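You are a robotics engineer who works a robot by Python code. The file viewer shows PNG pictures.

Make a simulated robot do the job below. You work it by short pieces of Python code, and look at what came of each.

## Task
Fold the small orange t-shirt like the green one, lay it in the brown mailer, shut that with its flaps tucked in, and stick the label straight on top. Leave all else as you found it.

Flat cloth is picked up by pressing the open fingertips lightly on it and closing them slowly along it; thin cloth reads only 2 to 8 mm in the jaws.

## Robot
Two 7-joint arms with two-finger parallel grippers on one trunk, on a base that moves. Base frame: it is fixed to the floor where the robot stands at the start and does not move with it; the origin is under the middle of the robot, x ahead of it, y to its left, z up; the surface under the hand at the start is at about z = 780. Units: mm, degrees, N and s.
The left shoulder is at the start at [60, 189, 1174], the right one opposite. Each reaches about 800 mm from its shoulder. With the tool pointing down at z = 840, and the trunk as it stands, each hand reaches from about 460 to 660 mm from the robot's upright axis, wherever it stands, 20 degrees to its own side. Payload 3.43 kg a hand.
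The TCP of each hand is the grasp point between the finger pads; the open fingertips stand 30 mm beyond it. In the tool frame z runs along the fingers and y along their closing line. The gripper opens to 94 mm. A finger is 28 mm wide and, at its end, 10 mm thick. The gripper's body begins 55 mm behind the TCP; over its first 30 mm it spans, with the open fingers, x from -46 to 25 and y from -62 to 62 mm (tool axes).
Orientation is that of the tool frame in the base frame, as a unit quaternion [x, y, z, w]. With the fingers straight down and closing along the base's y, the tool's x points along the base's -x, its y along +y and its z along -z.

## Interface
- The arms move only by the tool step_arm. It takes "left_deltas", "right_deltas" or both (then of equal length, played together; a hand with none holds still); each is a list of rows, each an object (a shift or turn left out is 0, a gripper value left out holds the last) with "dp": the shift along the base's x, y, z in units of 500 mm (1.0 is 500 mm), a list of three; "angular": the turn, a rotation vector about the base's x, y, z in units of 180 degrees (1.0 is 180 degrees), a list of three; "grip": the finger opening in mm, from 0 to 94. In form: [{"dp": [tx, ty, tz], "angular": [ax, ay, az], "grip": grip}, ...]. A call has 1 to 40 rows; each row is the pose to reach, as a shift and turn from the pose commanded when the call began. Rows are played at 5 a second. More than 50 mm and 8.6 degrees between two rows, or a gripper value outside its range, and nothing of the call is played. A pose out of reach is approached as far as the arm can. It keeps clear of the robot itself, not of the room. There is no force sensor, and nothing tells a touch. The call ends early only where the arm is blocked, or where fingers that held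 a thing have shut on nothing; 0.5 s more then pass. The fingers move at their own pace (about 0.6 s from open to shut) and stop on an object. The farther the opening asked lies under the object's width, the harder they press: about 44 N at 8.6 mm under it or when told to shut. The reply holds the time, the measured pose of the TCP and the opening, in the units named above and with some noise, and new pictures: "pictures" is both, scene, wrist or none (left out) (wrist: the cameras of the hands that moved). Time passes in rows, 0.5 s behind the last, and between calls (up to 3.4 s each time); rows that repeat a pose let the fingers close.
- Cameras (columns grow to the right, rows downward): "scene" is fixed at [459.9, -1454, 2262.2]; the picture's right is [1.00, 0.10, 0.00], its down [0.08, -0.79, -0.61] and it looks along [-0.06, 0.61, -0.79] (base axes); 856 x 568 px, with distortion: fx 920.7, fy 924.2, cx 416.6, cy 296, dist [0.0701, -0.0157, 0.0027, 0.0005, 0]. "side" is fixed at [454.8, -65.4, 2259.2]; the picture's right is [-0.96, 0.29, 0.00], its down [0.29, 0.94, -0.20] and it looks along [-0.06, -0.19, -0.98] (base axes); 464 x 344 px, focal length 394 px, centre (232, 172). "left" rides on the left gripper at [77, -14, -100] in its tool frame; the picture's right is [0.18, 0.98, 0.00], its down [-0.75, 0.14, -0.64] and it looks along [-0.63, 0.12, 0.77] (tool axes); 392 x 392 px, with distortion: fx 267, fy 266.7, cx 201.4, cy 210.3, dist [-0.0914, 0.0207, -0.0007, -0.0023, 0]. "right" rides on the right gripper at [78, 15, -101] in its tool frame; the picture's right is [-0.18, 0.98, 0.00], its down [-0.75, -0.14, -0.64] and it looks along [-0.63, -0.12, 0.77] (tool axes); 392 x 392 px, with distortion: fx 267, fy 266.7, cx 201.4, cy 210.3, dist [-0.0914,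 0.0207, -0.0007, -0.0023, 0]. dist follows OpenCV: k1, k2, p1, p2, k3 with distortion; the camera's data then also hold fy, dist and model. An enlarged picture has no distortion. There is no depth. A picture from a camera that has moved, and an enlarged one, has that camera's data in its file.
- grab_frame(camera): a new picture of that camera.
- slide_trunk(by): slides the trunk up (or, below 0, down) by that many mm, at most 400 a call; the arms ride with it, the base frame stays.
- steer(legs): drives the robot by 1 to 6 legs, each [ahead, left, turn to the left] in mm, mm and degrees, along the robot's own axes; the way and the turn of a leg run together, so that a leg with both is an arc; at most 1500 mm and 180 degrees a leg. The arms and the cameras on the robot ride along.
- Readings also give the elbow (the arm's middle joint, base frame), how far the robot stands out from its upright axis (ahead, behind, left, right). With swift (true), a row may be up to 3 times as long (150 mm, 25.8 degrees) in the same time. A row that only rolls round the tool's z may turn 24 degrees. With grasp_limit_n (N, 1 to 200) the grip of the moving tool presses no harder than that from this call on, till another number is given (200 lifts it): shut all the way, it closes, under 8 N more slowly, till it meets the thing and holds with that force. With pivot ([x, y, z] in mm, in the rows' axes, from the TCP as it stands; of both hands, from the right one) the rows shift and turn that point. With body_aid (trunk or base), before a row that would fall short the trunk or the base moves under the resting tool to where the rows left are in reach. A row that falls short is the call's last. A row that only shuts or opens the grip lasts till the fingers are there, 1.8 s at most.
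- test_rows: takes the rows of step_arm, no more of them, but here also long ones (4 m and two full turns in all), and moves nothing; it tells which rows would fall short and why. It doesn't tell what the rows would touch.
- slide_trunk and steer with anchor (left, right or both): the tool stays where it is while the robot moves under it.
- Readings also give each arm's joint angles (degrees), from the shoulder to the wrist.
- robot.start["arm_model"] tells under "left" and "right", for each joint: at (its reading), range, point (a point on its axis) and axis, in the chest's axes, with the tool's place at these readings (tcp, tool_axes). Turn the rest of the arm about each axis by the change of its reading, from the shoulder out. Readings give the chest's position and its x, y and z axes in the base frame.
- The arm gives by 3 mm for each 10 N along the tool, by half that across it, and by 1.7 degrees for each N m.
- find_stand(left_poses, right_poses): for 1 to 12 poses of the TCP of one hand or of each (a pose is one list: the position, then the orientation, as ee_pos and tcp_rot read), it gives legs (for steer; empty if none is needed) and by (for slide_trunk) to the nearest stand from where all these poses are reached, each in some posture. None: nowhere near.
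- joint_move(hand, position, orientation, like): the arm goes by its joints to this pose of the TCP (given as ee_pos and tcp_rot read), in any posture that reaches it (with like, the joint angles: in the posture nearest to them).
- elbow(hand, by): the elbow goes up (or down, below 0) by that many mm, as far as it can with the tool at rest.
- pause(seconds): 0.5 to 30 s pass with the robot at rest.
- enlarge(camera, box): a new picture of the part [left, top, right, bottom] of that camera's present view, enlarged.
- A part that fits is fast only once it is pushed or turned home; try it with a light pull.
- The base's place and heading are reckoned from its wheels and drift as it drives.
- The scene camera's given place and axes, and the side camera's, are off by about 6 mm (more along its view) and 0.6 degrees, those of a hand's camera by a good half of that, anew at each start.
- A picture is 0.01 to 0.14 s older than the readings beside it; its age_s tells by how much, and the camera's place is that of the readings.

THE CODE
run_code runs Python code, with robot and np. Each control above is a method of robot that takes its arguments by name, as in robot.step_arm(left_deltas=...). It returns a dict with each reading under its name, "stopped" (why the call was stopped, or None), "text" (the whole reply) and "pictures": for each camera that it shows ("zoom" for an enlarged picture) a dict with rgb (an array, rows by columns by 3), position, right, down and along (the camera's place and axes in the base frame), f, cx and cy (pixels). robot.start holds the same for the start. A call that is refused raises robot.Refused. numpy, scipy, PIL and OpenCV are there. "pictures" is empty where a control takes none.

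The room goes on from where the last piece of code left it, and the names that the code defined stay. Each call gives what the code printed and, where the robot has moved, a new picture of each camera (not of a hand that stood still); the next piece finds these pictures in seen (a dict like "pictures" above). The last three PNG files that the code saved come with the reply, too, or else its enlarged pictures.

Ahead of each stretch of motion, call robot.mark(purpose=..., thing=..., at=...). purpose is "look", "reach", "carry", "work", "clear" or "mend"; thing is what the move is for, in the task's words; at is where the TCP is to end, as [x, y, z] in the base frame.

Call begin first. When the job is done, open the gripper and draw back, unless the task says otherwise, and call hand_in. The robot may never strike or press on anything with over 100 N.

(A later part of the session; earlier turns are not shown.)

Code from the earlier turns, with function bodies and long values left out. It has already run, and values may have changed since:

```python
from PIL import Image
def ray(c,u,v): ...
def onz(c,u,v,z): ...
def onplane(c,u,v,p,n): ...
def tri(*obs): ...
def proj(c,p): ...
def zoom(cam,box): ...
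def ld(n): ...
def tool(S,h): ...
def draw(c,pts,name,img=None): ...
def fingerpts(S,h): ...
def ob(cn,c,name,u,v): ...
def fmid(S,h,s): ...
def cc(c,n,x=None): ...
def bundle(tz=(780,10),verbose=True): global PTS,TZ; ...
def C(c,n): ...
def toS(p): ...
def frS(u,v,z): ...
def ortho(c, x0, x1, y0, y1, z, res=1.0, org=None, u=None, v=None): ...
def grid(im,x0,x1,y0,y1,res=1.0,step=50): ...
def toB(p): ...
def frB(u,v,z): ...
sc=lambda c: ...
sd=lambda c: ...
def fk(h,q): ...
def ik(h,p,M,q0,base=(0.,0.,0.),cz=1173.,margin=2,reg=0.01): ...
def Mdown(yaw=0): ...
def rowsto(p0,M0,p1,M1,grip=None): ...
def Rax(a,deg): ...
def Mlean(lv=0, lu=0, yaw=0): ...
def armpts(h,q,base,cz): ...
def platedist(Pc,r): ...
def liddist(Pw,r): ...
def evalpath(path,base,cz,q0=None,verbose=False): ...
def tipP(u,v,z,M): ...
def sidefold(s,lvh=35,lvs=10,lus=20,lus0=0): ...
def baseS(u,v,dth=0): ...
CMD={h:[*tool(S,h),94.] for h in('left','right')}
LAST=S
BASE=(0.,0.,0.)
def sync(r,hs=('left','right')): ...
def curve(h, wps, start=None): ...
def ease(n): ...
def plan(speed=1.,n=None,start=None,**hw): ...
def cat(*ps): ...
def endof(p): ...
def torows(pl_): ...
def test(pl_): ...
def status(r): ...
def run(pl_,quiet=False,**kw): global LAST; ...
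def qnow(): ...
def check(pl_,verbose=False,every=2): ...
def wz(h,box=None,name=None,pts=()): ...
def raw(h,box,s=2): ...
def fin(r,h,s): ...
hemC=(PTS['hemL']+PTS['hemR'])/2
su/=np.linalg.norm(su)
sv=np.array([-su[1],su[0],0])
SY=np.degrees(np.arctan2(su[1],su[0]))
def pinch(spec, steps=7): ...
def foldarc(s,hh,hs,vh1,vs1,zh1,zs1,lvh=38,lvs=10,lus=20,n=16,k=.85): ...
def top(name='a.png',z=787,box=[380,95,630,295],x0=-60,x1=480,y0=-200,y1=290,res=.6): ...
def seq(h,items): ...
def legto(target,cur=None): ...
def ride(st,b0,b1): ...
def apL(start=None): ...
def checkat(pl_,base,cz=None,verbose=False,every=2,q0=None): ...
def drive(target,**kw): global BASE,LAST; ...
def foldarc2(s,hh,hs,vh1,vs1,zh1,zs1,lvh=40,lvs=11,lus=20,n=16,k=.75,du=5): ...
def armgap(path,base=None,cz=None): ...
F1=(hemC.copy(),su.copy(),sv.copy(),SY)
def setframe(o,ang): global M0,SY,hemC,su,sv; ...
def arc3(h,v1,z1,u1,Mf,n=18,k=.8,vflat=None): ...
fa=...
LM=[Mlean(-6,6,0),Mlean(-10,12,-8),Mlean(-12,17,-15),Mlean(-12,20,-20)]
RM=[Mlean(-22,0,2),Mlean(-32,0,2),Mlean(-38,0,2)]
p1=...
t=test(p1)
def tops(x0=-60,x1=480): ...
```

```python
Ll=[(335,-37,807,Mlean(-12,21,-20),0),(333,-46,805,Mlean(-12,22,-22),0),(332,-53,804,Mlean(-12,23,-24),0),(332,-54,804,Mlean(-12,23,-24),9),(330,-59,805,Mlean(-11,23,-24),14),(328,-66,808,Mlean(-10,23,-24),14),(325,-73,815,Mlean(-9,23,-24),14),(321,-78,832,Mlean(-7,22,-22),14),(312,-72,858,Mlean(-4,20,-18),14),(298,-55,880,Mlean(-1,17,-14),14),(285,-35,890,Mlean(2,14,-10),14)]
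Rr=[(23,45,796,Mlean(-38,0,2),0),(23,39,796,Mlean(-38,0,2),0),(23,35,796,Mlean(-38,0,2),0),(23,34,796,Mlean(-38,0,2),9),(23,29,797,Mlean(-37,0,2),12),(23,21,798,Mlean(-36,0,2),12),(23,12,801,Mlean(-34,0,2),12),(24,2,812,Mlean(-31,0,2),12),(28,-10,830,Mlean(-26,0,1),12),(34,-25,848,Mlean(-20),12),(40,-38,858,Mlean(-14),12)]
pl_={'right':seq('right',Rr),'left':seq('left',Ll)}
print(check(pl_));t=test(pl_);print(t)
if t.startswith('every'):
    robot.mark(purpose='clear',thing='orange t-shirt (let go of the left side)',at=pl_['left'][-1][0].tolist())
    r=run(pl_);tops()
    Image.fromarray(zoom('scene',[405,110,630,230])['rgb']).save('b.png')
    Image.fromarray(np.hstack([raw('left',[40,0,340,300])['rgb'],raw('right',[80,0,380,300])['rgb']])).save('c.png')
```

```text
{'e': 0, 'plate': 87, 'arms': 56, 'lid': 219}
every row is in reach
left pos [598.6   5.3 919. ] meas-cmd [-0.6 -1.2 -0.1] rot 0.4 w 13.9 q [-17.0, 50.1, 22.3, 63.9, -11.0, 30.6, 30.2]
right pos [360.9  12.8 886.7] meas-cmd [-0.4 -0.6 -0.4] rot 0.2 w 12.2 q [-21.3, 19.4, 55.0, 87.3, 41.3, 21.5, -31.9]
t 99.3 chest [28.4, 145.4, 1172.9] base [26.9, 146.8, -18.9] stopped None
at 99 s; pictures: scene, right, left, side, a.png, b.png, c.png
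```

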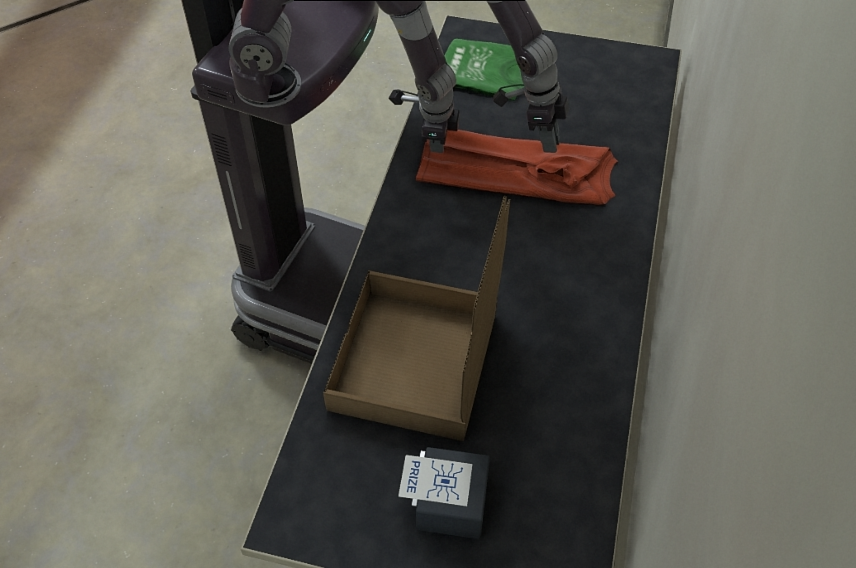

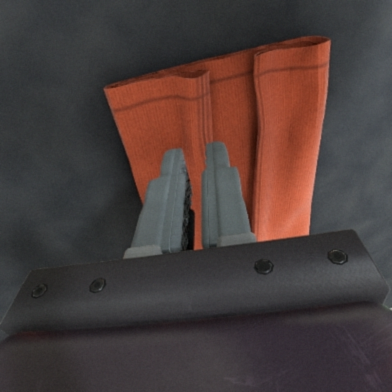

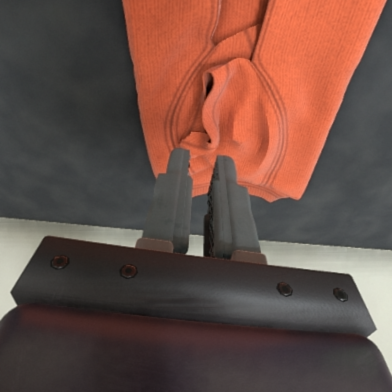

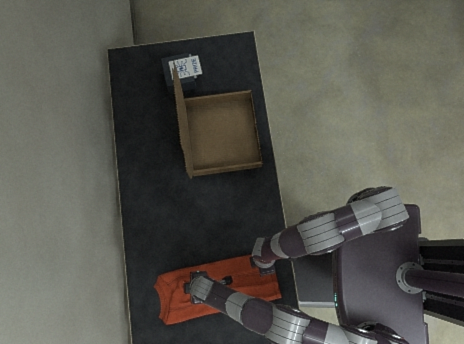

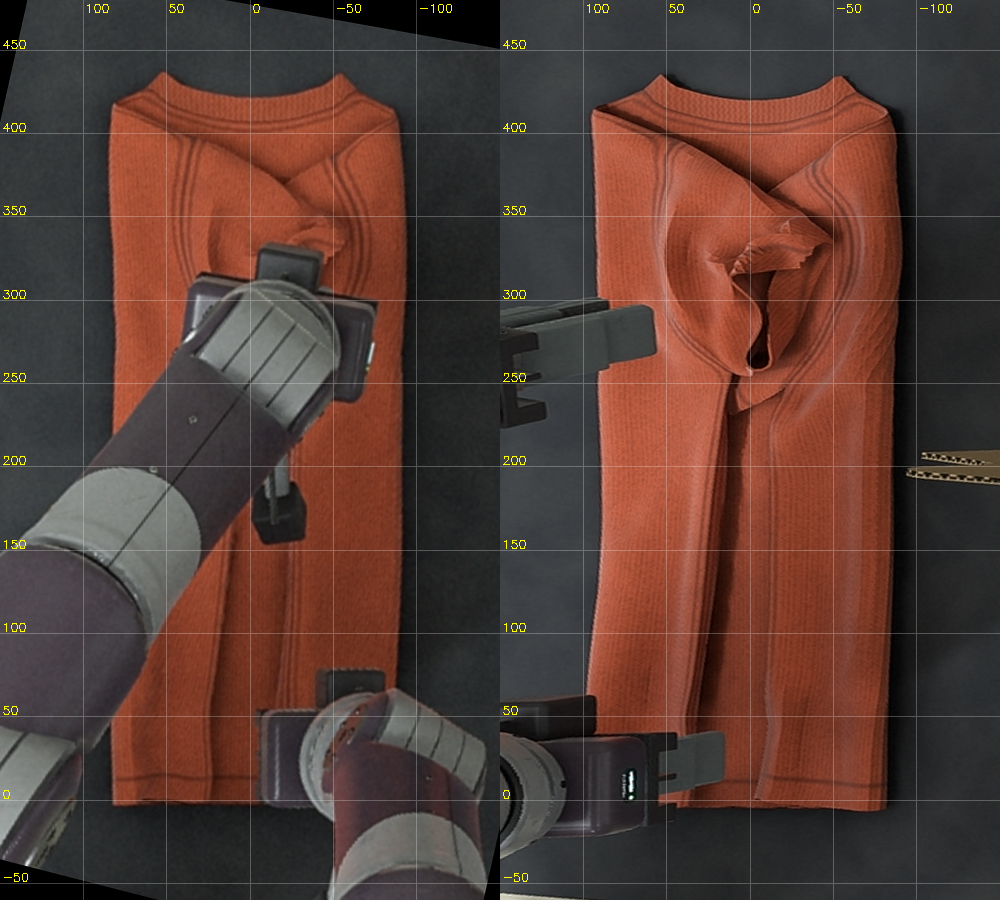

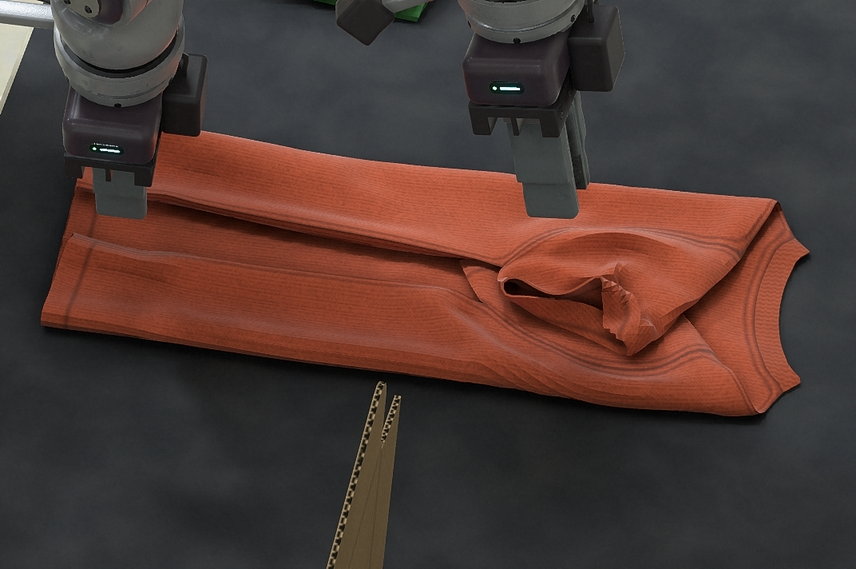

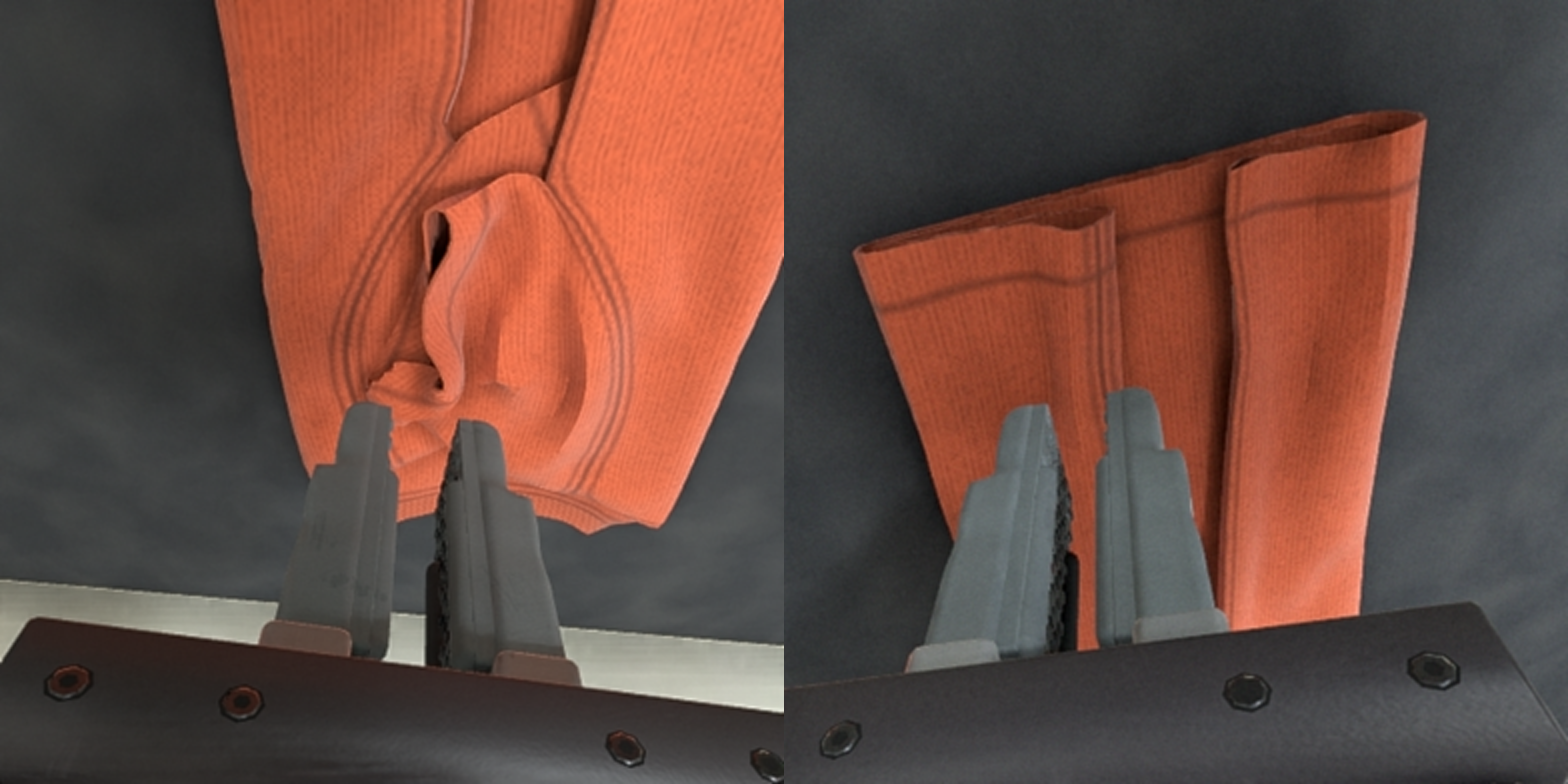

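```python
F2=(hemC.copy(),su.copy(),sv.copy(),SY)
Ma=Mlean(3,12,-10)
p1=plan(speed=.55,left=[(tipP(286,-4,845,Ma),Ma,10),(tipP(288,-14,818,Ma),Ma,10),(tipP(288,-27,802,Ma),Ma,10)],right=[(tipP(50,-60,850,Mlean(-12)),Mlean(-12),6)])
Ml_=Mlean(6,0,0);Mr_=Mlean(-6,0,0)
p2=plan(speed=.8,start=endof(p1),left=[(tipP(286,-27,838,Ma),Ma),(tipP(220,20,862,Mlean(5,6,-5)),Mlean(5,6,-5)),(tipP(110,66,842,Ml_),Ml_,4),(tipP(76,66,812,Ml_),Ml_,4)],right=[(tipP(72,-72,835,Mr_),Mr_,4),(tipP(74,-72,812,Mr_),Mr_,4)])
p3=plan(n=4,start=endof(p2),left=[(tipP(76,66,788.5,Ml_),Ml_)],right=[(tipP(74,-72,787.5,Mr_),Mr_)])
pl_=cat(p1,p2,p3);print(len(pl_['left']),check(pl_));t=test(pl_);print(t)
if t.startswith('every'):
    robot.mark(purpose='reach',thing='orange t-shirt (pat the cuff, then fingertips on the strip near its hem)',at=pl_['left'][-1][0].tolist())
    r=run(pl_);tops()
    Image.fromarray(zoom('scene',[405,110,630,230])['rgb']).save('b.png')
```

```text
21 {'e': 0, 'plate': 98, 'arms': 25, 'lid': 260}
every row is in reach
left pos [405.2 124.4 818.7] meas-cmd [-0.7 -0.3  0.4] rot 0.1 w 4.0 q [-12.8, 26.2, 62.5, 82.1, 39.1, 8.3, -11.6]
right pos [392.2 -19.4 817.8] meas-cmd [-0.7 -0.4  0.5] rot 0.2 w 4.0 q [-20.4, 39.5, 45.7, 79.5, 22.3, 15.7, -15.3]
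t 104.1 chest [27.8, 145.8, 1173.4] base [26.9, 146.7, -18.9] stopped None
at 104 s; pictures: scene, right, left, side, a.png, b.png
```

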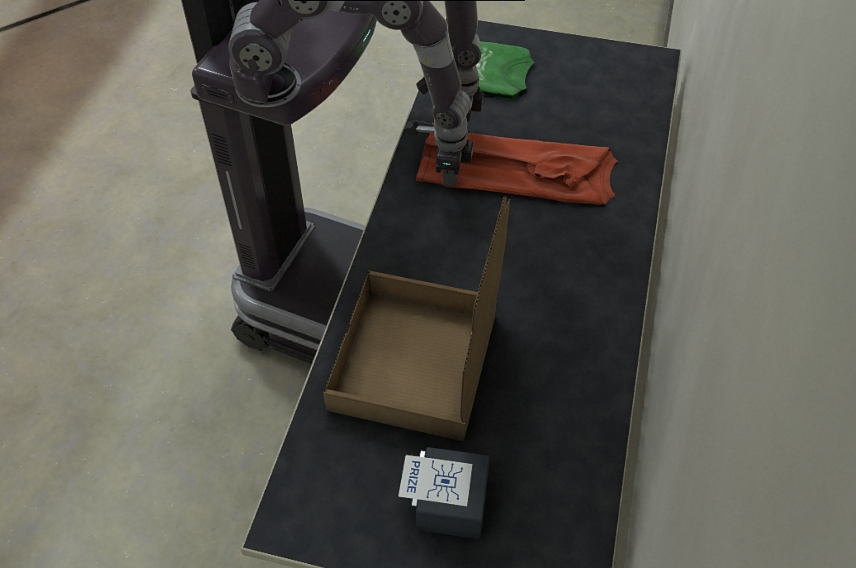

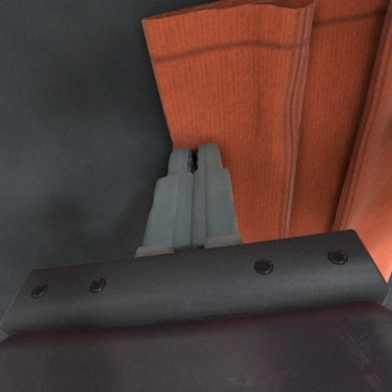

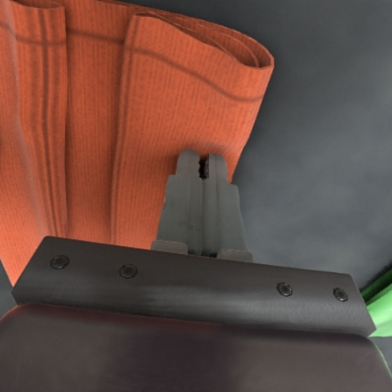

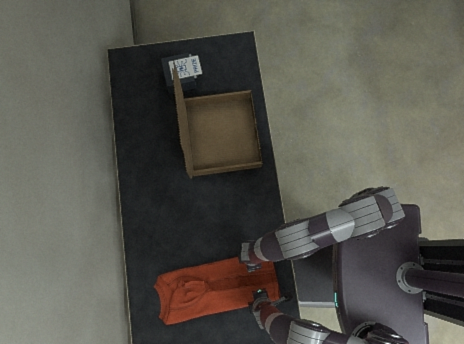

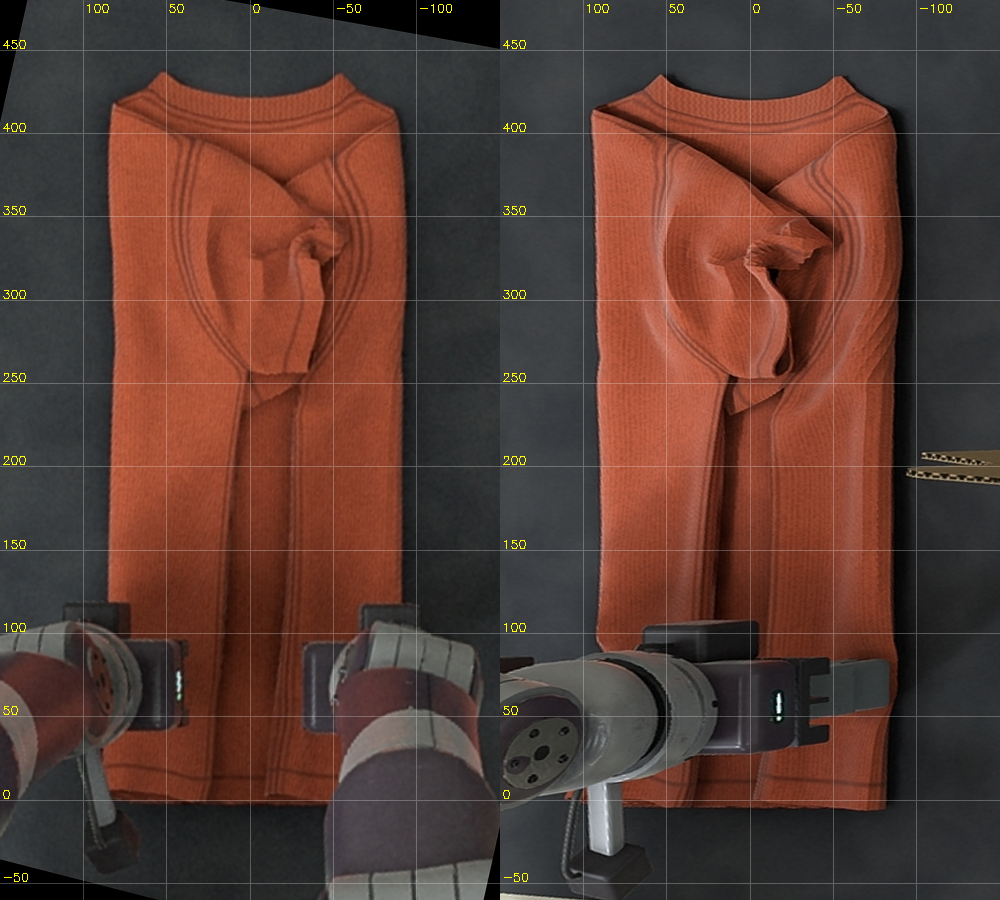

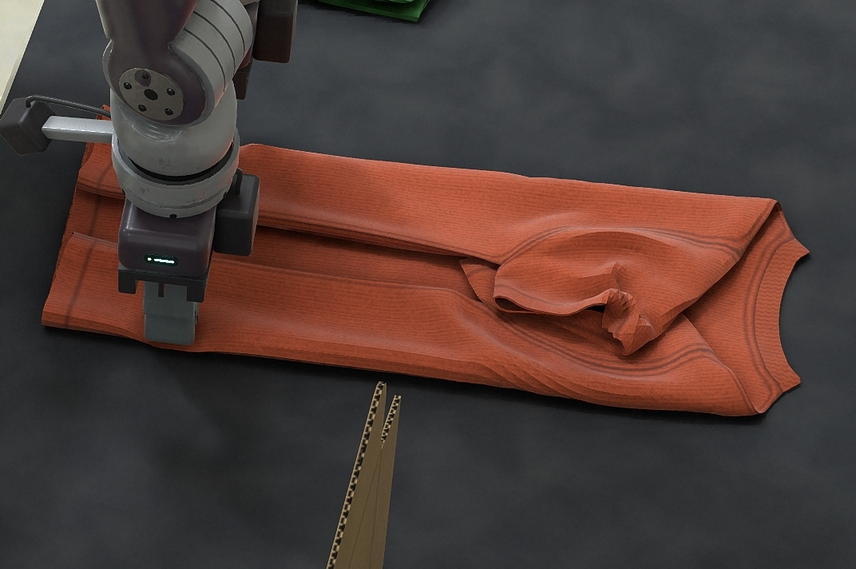

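```python
setframe(F1[0],F1[3])
def tipS(h): return toS(CMD[h][0]+30*CMD[h][1][:,2])
print(tipS('left'),tipS('right'))
dn=np.array([0,0,-1.5])
p1={h:[(CMD[h][0]+dn,CMD[h][1],4)] for h in CMD}
p2=plan(speed=.3,start=endof(p1),left=[(p1['left'][0][0]-su*36,None)],right=[(p1['right'][0][0]-su*41,None)])
robot.mark(purpose='work',thing='orange t-shirt (slide its hem over the table edge)',at=p2['left'][-1][0].tolist())
r=run(cat(p1,p2))
def tops(x0=-130,x1=480,y0=-110,y1=190,z=790):
    zB=raw('side',[145,225,335,344]);A=grid(ortho(sd(zB),x0,x1,y0,y1,z,.6),x0,x1,y0,y1,.6)
    zz=zoom('scene',[350,85,630,275]);B=grid(ortho(sc(zz),x0,x1,y0,y1,z-5,.6),x0,x1,y0,y1,.6)
    Image.fromarray(np.hstack([A,B])).save('a.png')
tops()
```

```text
[ 87.2 107.1 788.5] [ 96.8 -30.6 787.5]
left pos [371.1 129.5 818. ] meas-cmd [ 0.8 -0.9  1.2] rot 0.3 w 4.0 q [-15.7, 16.6, 75.3, 80.0, 45.5, 7.0, -15.3]
right pos [352.7 -13.1 816.7] meas-cmd [ 0.3 -0.6  0.9] rot 0.1 w 3.6 q [-21.6, 31.8, 55.7, 82.0, 31.8, 11.4, -23.7]
t 106.1 chest [27.8, 146.0, 1173.4] base [26.9, 146.8, -18.9] stopped None
at 106 s; pictures: scene, right, left, side, a.png
```

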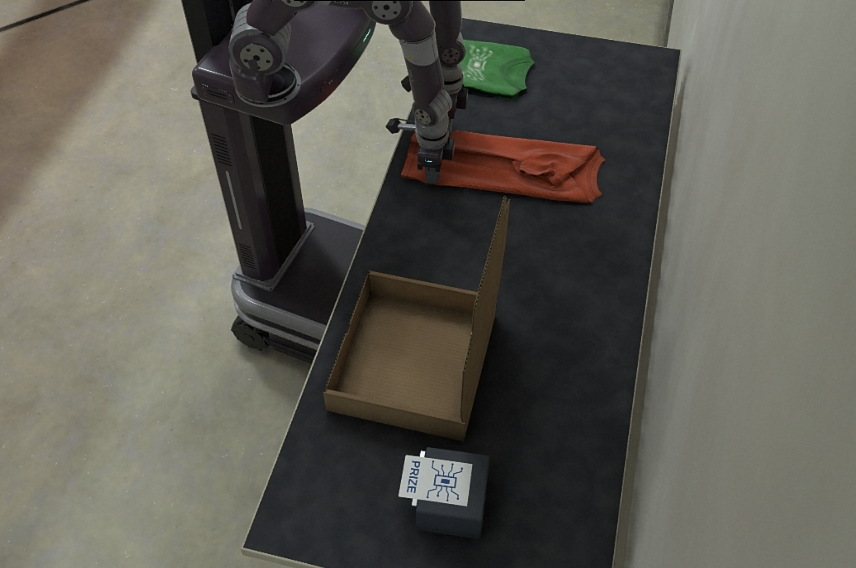

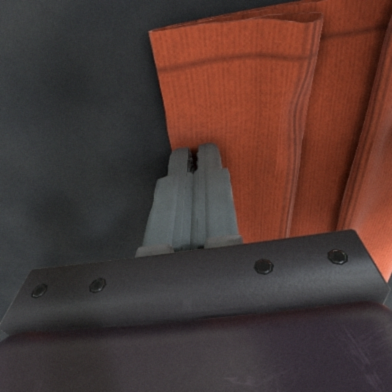

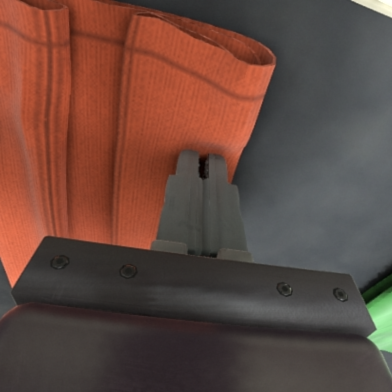

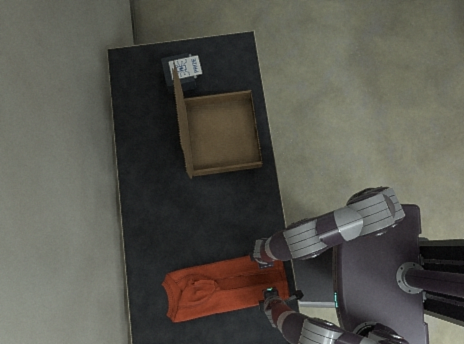

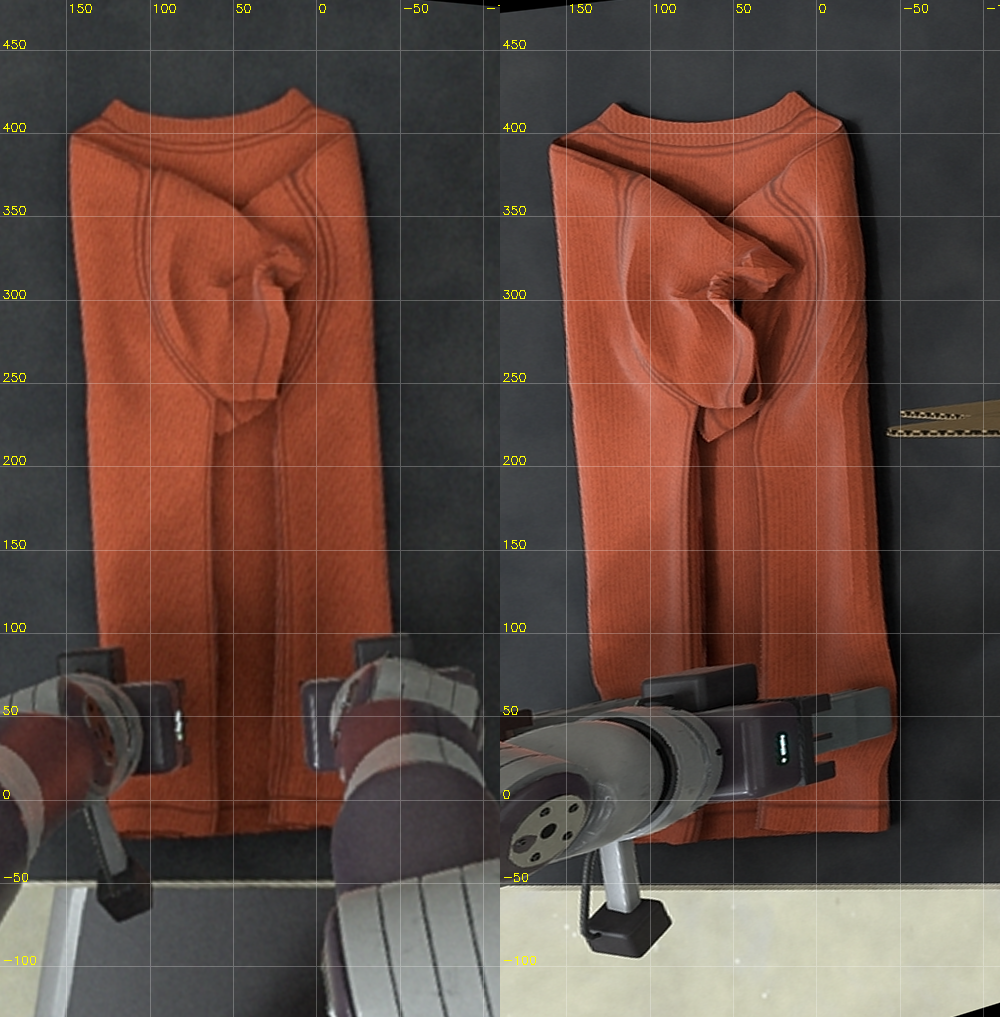

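```python
p1=plan(speed=.35,left=[(CMD['left'][0]-su*69,None)],right=[(CMD['right'][0]-su*71,None)])
e=endof(p1)
p2=plan(speed=.7,start=e,left=[(e['left'][0]+[0,0,25],None,6),(e['left'][0]+[0,0,60]+sv*14+su*6,None,20)],right=[(e['right'][0]+[0,0,25],None,6),(e['right'][0]+[0,0,60]-sv*14+su*6,None,20)])
pl_=cat(p1,p2);print(check(pl_));t=test(pl_);print(t)
if t.startswith('every'):
    r=run(pl_);tops()
    Image.fromarray(np.hstack([raw('left',[0,0,392,300])['rgb'],raw('right',[0,0,392,300])['rgb']])).save('c.png')
```

```text
{'e': 0, 'plate': -4, 'arms': 25, 'lid': 288}
every row is in reach
left pos [310.6 153.3 876.5] meas-cmd [ 0.2 -1.  -0.3] rot 0.1 w 20.8 q [-19.4, -4.2, 78.2, 100.0, 62.6, 5.6, -28.7]
right pos [285.4 -16.6 876.5] meas-cmd [-0.6 -0.7  0.7] rot 0.1 w 18.5 q [-21.7, 7.3, 67.8, 95.7, 35.8, 10.3, -27.9]
t 109.7 chest [27.0, 146.4, 1177.4] base [26.9, 146.8, -18.9] stopped None
at 110 s; pictures: scene, right, left, side, a.png, c.png
```

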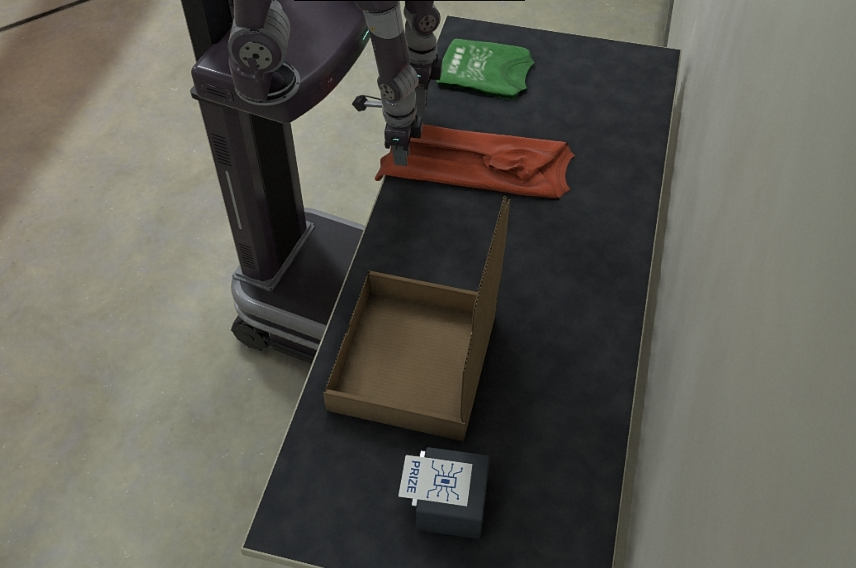

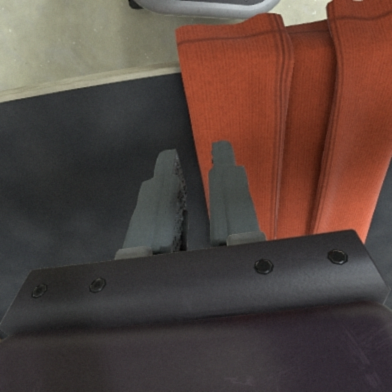

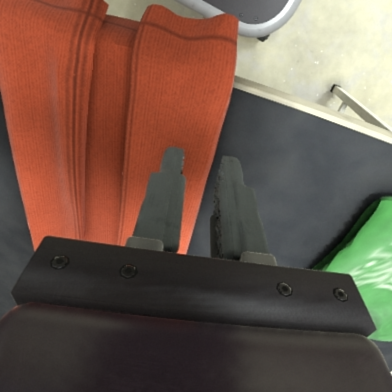

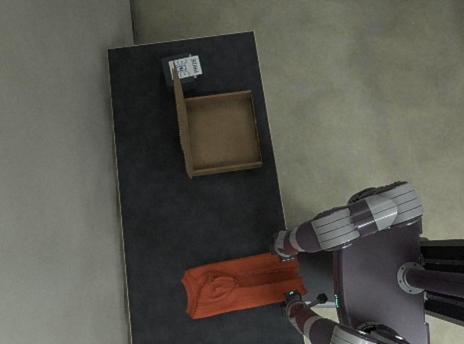

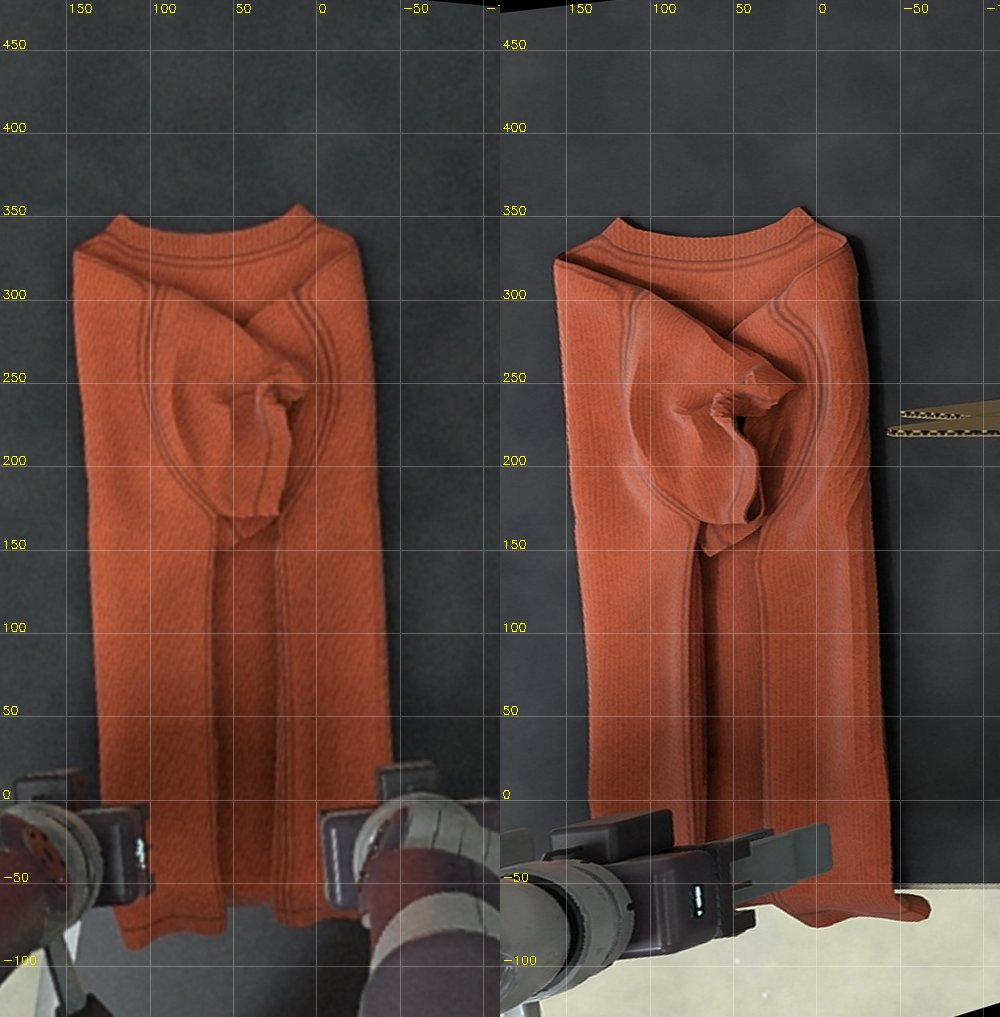

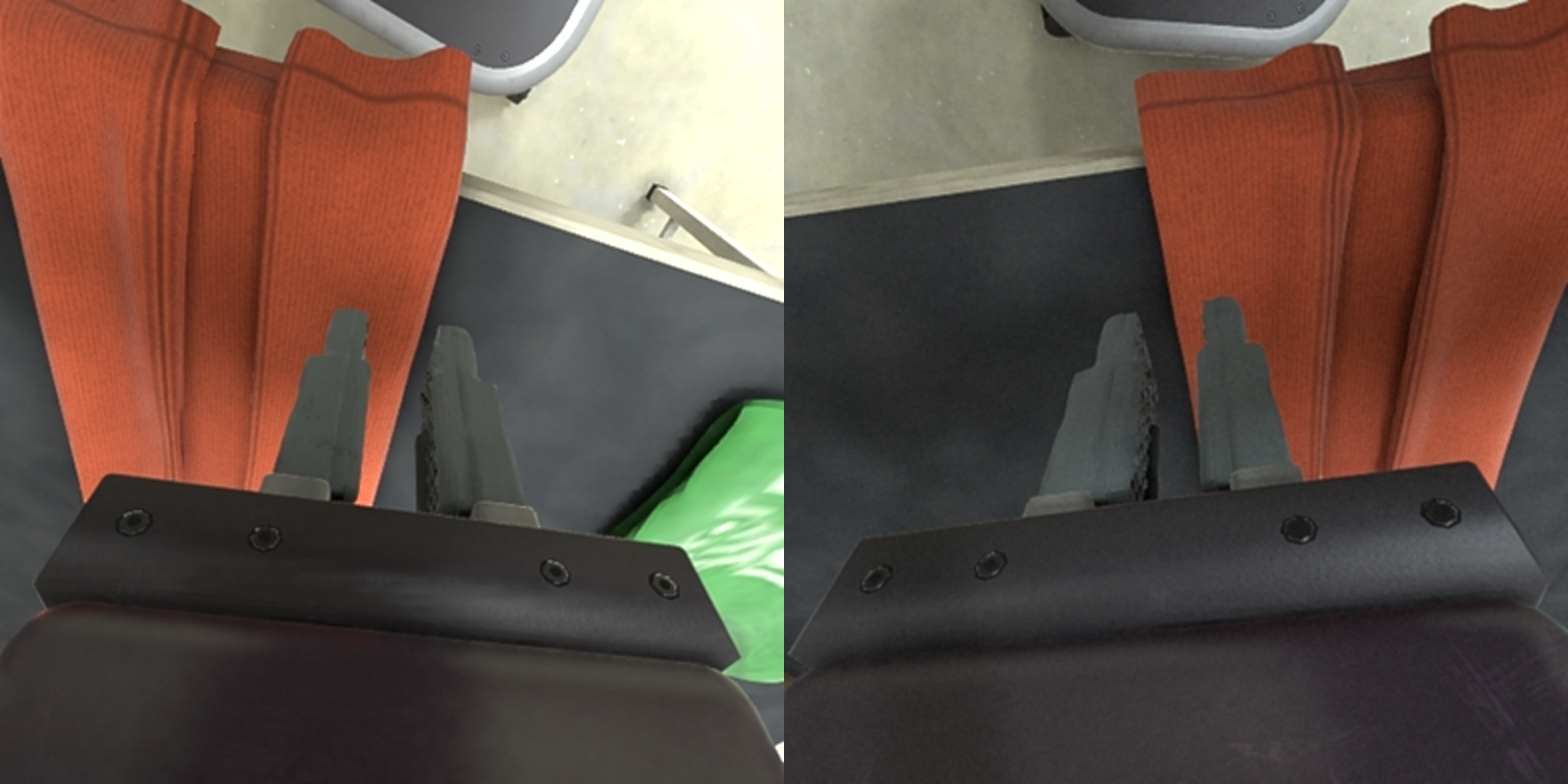

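```python
def Mp(h,pitch,toe=10):
    s=1 if h=='left' else -1
    return Rax(sv,-pitch)@Rax(su,-s*toe)@Mdown(SY-90*s)
VC=41
def both(u,z,pitch,half=58,toe=10,vc=None):
    vc=VC if vc is None else vc
    return {h:(tipP(u,vc+s*half,z,Mp(h,pitch,toe)),Mp(h,pitch,toe)) for h,s in(('left',1),('right',-1))}
for u0 in(-560,-530,-500):
  for cz in(1177,1100):
    B=baseS(u0,VC)
    path=[both(-200,830,30),both(-140,800,65),both(-90,775,92),both(-54,775,92),both(-120,800,60),both(-240,830,10),both(-150,930,0),both(0,930,0),both(90,810,5)]
    print(u0,cz,[evalpath(path[:i+1],B,cz,qnow()) for i in(3,5,8)])
evalpath(path,baseS(-540,VC),1177,qnow(),True)
```

```text
-560 1177 [{'e': 0, 'plate': 16, 'arms': 47, 'lid': 427}, {'e': 0, 'plate': 16, 'arms': 45, 'lid': 427}, {'e': 6, 'plate': 16, 'arms': 45, 'lid': 248}]
-560 1100 [{'e': 0, 'plate': 4, 'arms': 47, 'lid': 427}, {'e': 0, 'plate': 4, 'arms': 47, 'lid': 427}, {'e': 26, 'plate': 4, 'arms': 47, 'lid': 245}]
-530 1177 [{'e': 0, 'plate': -9, 'arms': 21, 'lid': 427}, {'e': 0, 'plate': -9, 'arms': 16, 'lid': 427}, {'e': 0, 'plate': -9, 'arms': 16, 'lid': 244}]
-530 1100 [{'e': 0, 'plate': -26, 'arms': 35, 'lid': 427}, {'e': 0, 'plate': -26, 'arms': 32, 'lid': 427}, {'e': 0, 'plate': -26, 'arms': 32, 'lid': 244}]
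-500 1177 [{'e': 0, 'plate': -30, 'arms': -19, 'lid': 427}, {'e': 0, 'plate': -30, 'arms': -22, 'lid': 427}, {'e': 6, 'plate': -30, 'arms': -22, 'lid': 244}]
-500 1100 [{'e': 0, 'plate': -50, 'arms': -5, 'lid': 427}, {'e': 0, 'plate': -50, 'arms': -7, 'lid': 427}, {'e': 0, 'plate': -50, 'arms': -7, 'lid': 244}]
left [-29.  -2.  93.  89.  10. -31. -74.] 0.0 18 611
right [-28.   4.  85.  94.   8. -35. -72.] 0.0 18 532
  arms 47
left [-35.  39.  93.  62.  22. -79. -79.] 0.0 -1 572
right [-34.  39.  93.  63.  21. -79. -79.] 0.0 0 492
  arms 33
left [ -30.   82.   73.   34.   20. -100.  -87.] 0.0 40 539
right [ -29.   83.   73.   34.   19. -101.  -87.] 0.0 41 454
  arms 47
left [-25.  83.  69.  32.  15. -96. -89.] 0.0 63 516
right [-24.  83.  69.  32.  14. -96. -89.] 0.0 64 427
  arms 47
left [-30.  44.  75.  78.  16. -77. -79.] 0.0 29 557
right [-29.  44.  75.  78.  15. -77. -79.] 0.0 30 476
  arms 27
left [-25.  24.  51. 113. -13. -22. -53.] 0.0 53 625
right [-24.  24.  51. 114. -14. -23. -54.] 0.0 53 534
  arms 47
left [-16.  15.  42.  97.  23.  25. -95.] 0.0 163 550
right [-15.  15.  42.  97.  23.  25. -96.] 0.0 163 433
  arms 47
left [-11.  43.  24.  66.  14.  46. -89.] 0.0 284 459
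right [-10.  43.  24.  66.  14.  46. -89.] 0.0 284 304
  arms 47
left [ -9.  82.   8.  35.  12.  49. -88.] 0.0 268 422
right [ -9.  82.   8.  35.  12.  49. -89.] 0.0 268 244
  arms 47
at 110 s; pictures: none, as the robot has not moved
```

```python
robot.mark(purpose='reach',thing='orange t-shirt (hem)',at=both(-54,775,92)['right'][0].tolist())
r=drive(baseS(-555,VC))
print(tipS('left'),tipS('right'),toS(np.array([*BASE[:2],0])),BASE[2]-SY)
def W(*sts,g=None):
    return {h:[(st[h][0],st[h][1],(g[i] if g else None)) for i,st in enumerate(sts)] for h in('left','right')}
pl_=plan(speed=1.,**W(both(-200,835,35,half=72,toe=14),both(-135,795,70,half=62,toe=16),both(-112,772,92,half=58,toe=16),g=[45,66,76]))
print(len(pl_['left']),check(pl_));t=test(pl_);print(t)
```

```text
left pos [ 44.1 212.8 876. ] meas-cmd [0. 0. 0.] rot 0.0 w 20.8 q [-19.4, -4.4, 78.3, 100.0, 62.6, 5.6, -28.8]
right pos [ 49.4  41.4 876.1] meas-cmd [0. 0. 0.] rot 0.0 w 18.5 q [-21.7, 7.3, 67.8, 95.6, 35.8, 10.3, -27.9]
t 111.7 chest [-233.1, 155.8, 1177.4] base [-233.5, 155.9, -8.3] stopped None
[-283.4  136.6  846.2] [-252.5  -25.7  846.3] [-549.2   39.1    0. ] 0.8742233880672678
25 {'e': 0, 'plate': -8, 'arms': 51, 'lid': 470}
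every row is in reach
at 112 s; pictures: scene, right, left, side
```

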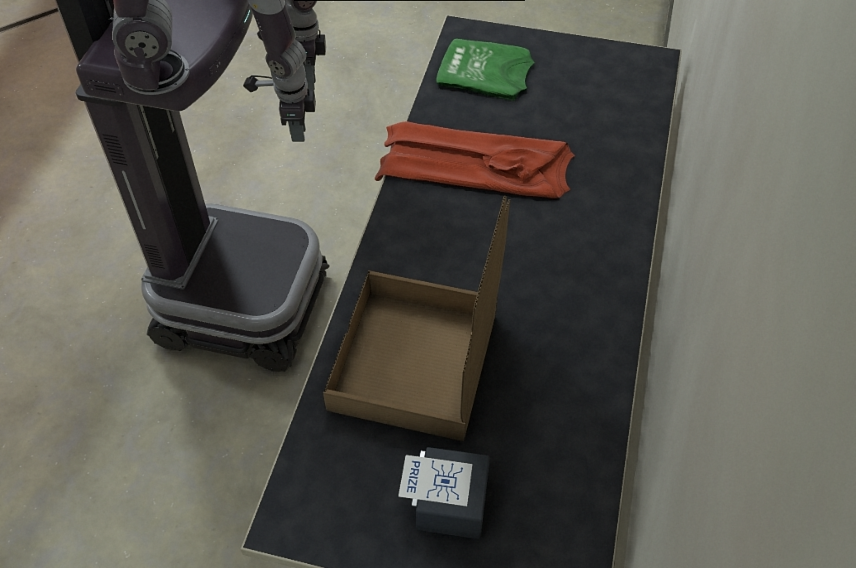

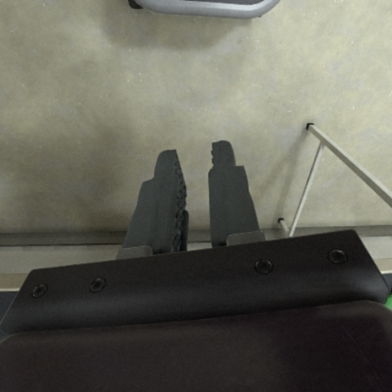

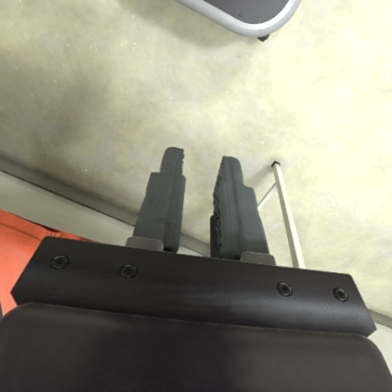

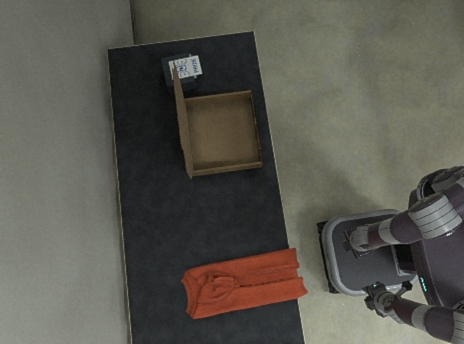

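```python
z=zoom('scene',[255,90,345,150]);draw(sc(z),fingerpts(LAST,'right'),'a.png')
r=run(pl_)
wl=cc(raw('left',[40,30,360,300]),'left');wr=cc(raw('right',[40,30,360,300]),'right')
edge=[frS(-51,v,z) for v in range(-100,200,20) for z in(781,)]
draw(wl,edge,'b.png');draw(wr,edge,'c.png')
```

```text
left pos [179.5 158.3 771.8] meas-cmd [-1.1  0.2  0.8] rot 0.2 w 76.6 q [-23.4, 80.5, 80.6, 27.8, 6.8, -100.8, -89.7]
right pos [157.9  27.  771.7] meas-cmd [-1.5 -0.2  0.7] rot 0.2 w 75.6 q [-23.3, 81.8, 74.1, 37.0, 8.0, -104.7, -88.7]
t 117.3 chest [-234.7, 155.5, 1173.3] base [-233.4, 155.9, -8.3] stopped None
at 117 s; pictures: scene, right, left, side, a.png, b.png, c.png
```

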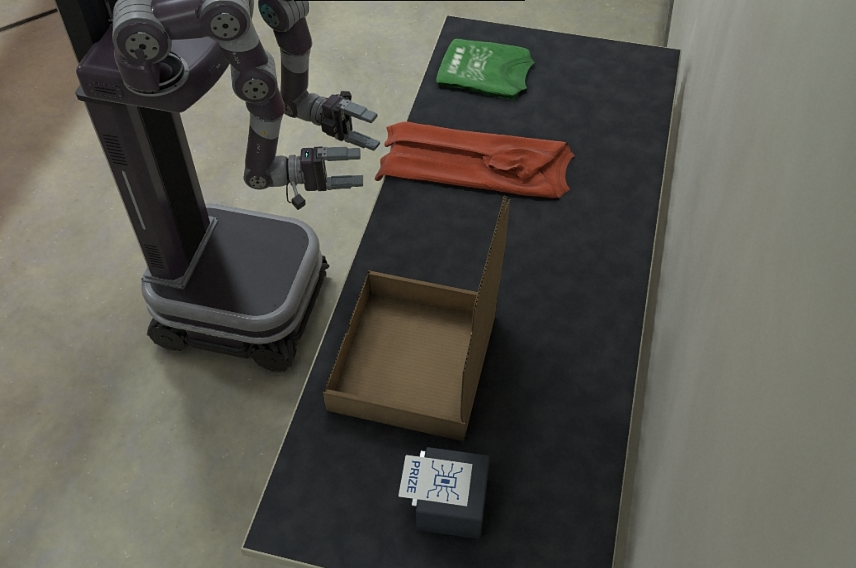

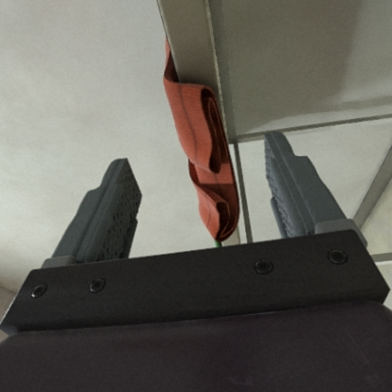

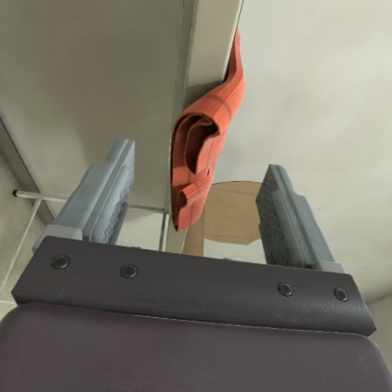

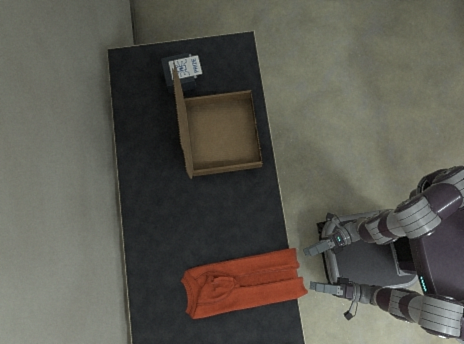

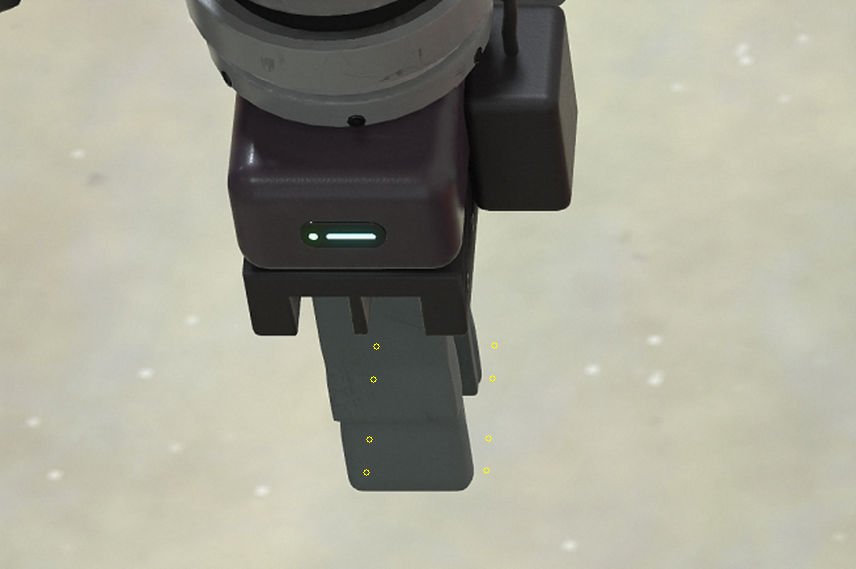

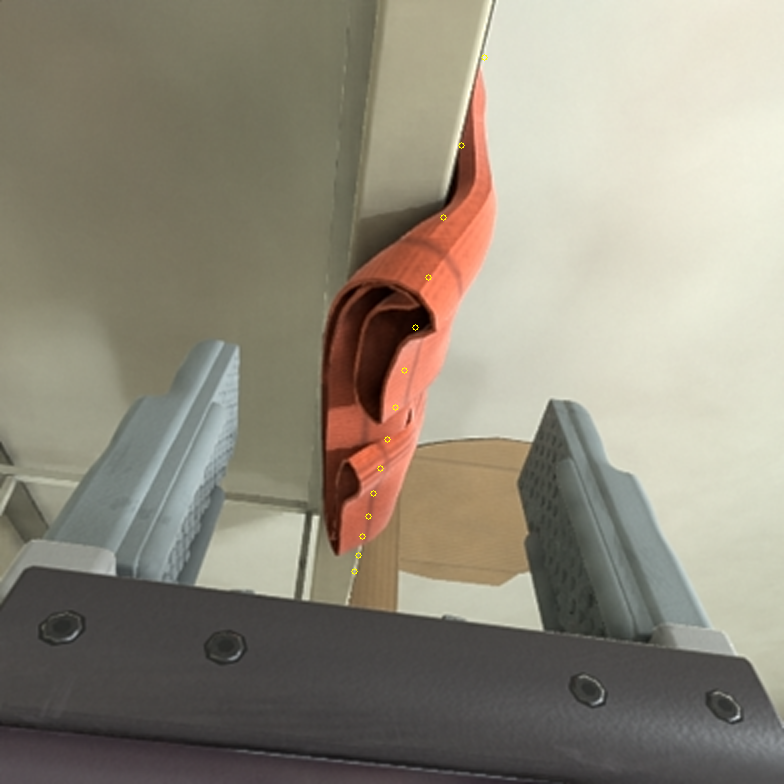

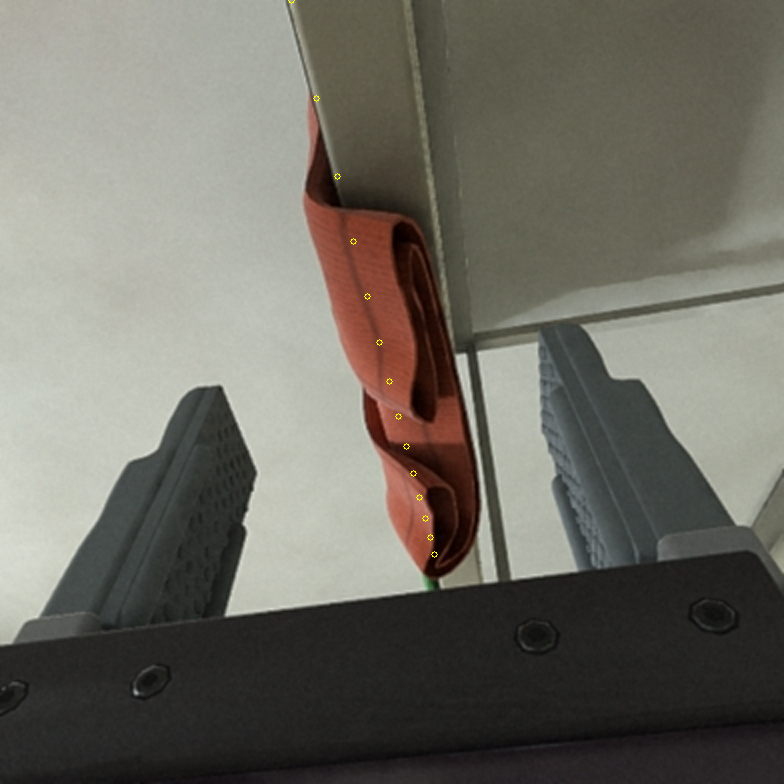

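```python
for k,(a_,b_) in {'Lflap edge':((383,422),(444,487)),'Rflap edge':((345,458),(434,421)),'Rcorner':((336,554),(398,222)),'Lcorner':((425,300),(432,577))}.items():
    p,e=tri((wl,*a_),(wr,*b_));print(k,toS(p),e)
zS=raw('side',[280,235,340,305]);draw(sd(zS),fingerpts(LAST,'right')+fingerpts(LAST,'left')+edge,'a.png')
zC=zoom('scene',[335,100,425,195]);draw(sc(zC),fingerpts(LAST,'right')+fingerpts(LAST,'left')+edge,'b.png')
lidL=cc(raw('left',[185,170,275,260]),'left');Image.fromarray(lidL['rgb']).save('c.png')
```

```text
Lflap edge [-84.4  67.7 769. ] [3.7, 3.7]
Rflap edge [-76.9  36.7 764.1] [1.0, 1.0]
Rcorner [-75.4 -38.3 765.8] [0.9, 0.9]
Lcorner [-93.9 122.8 776.1] [1.6, 1.6]
at 117 s; pictures: a.png, b.png, c.png
```

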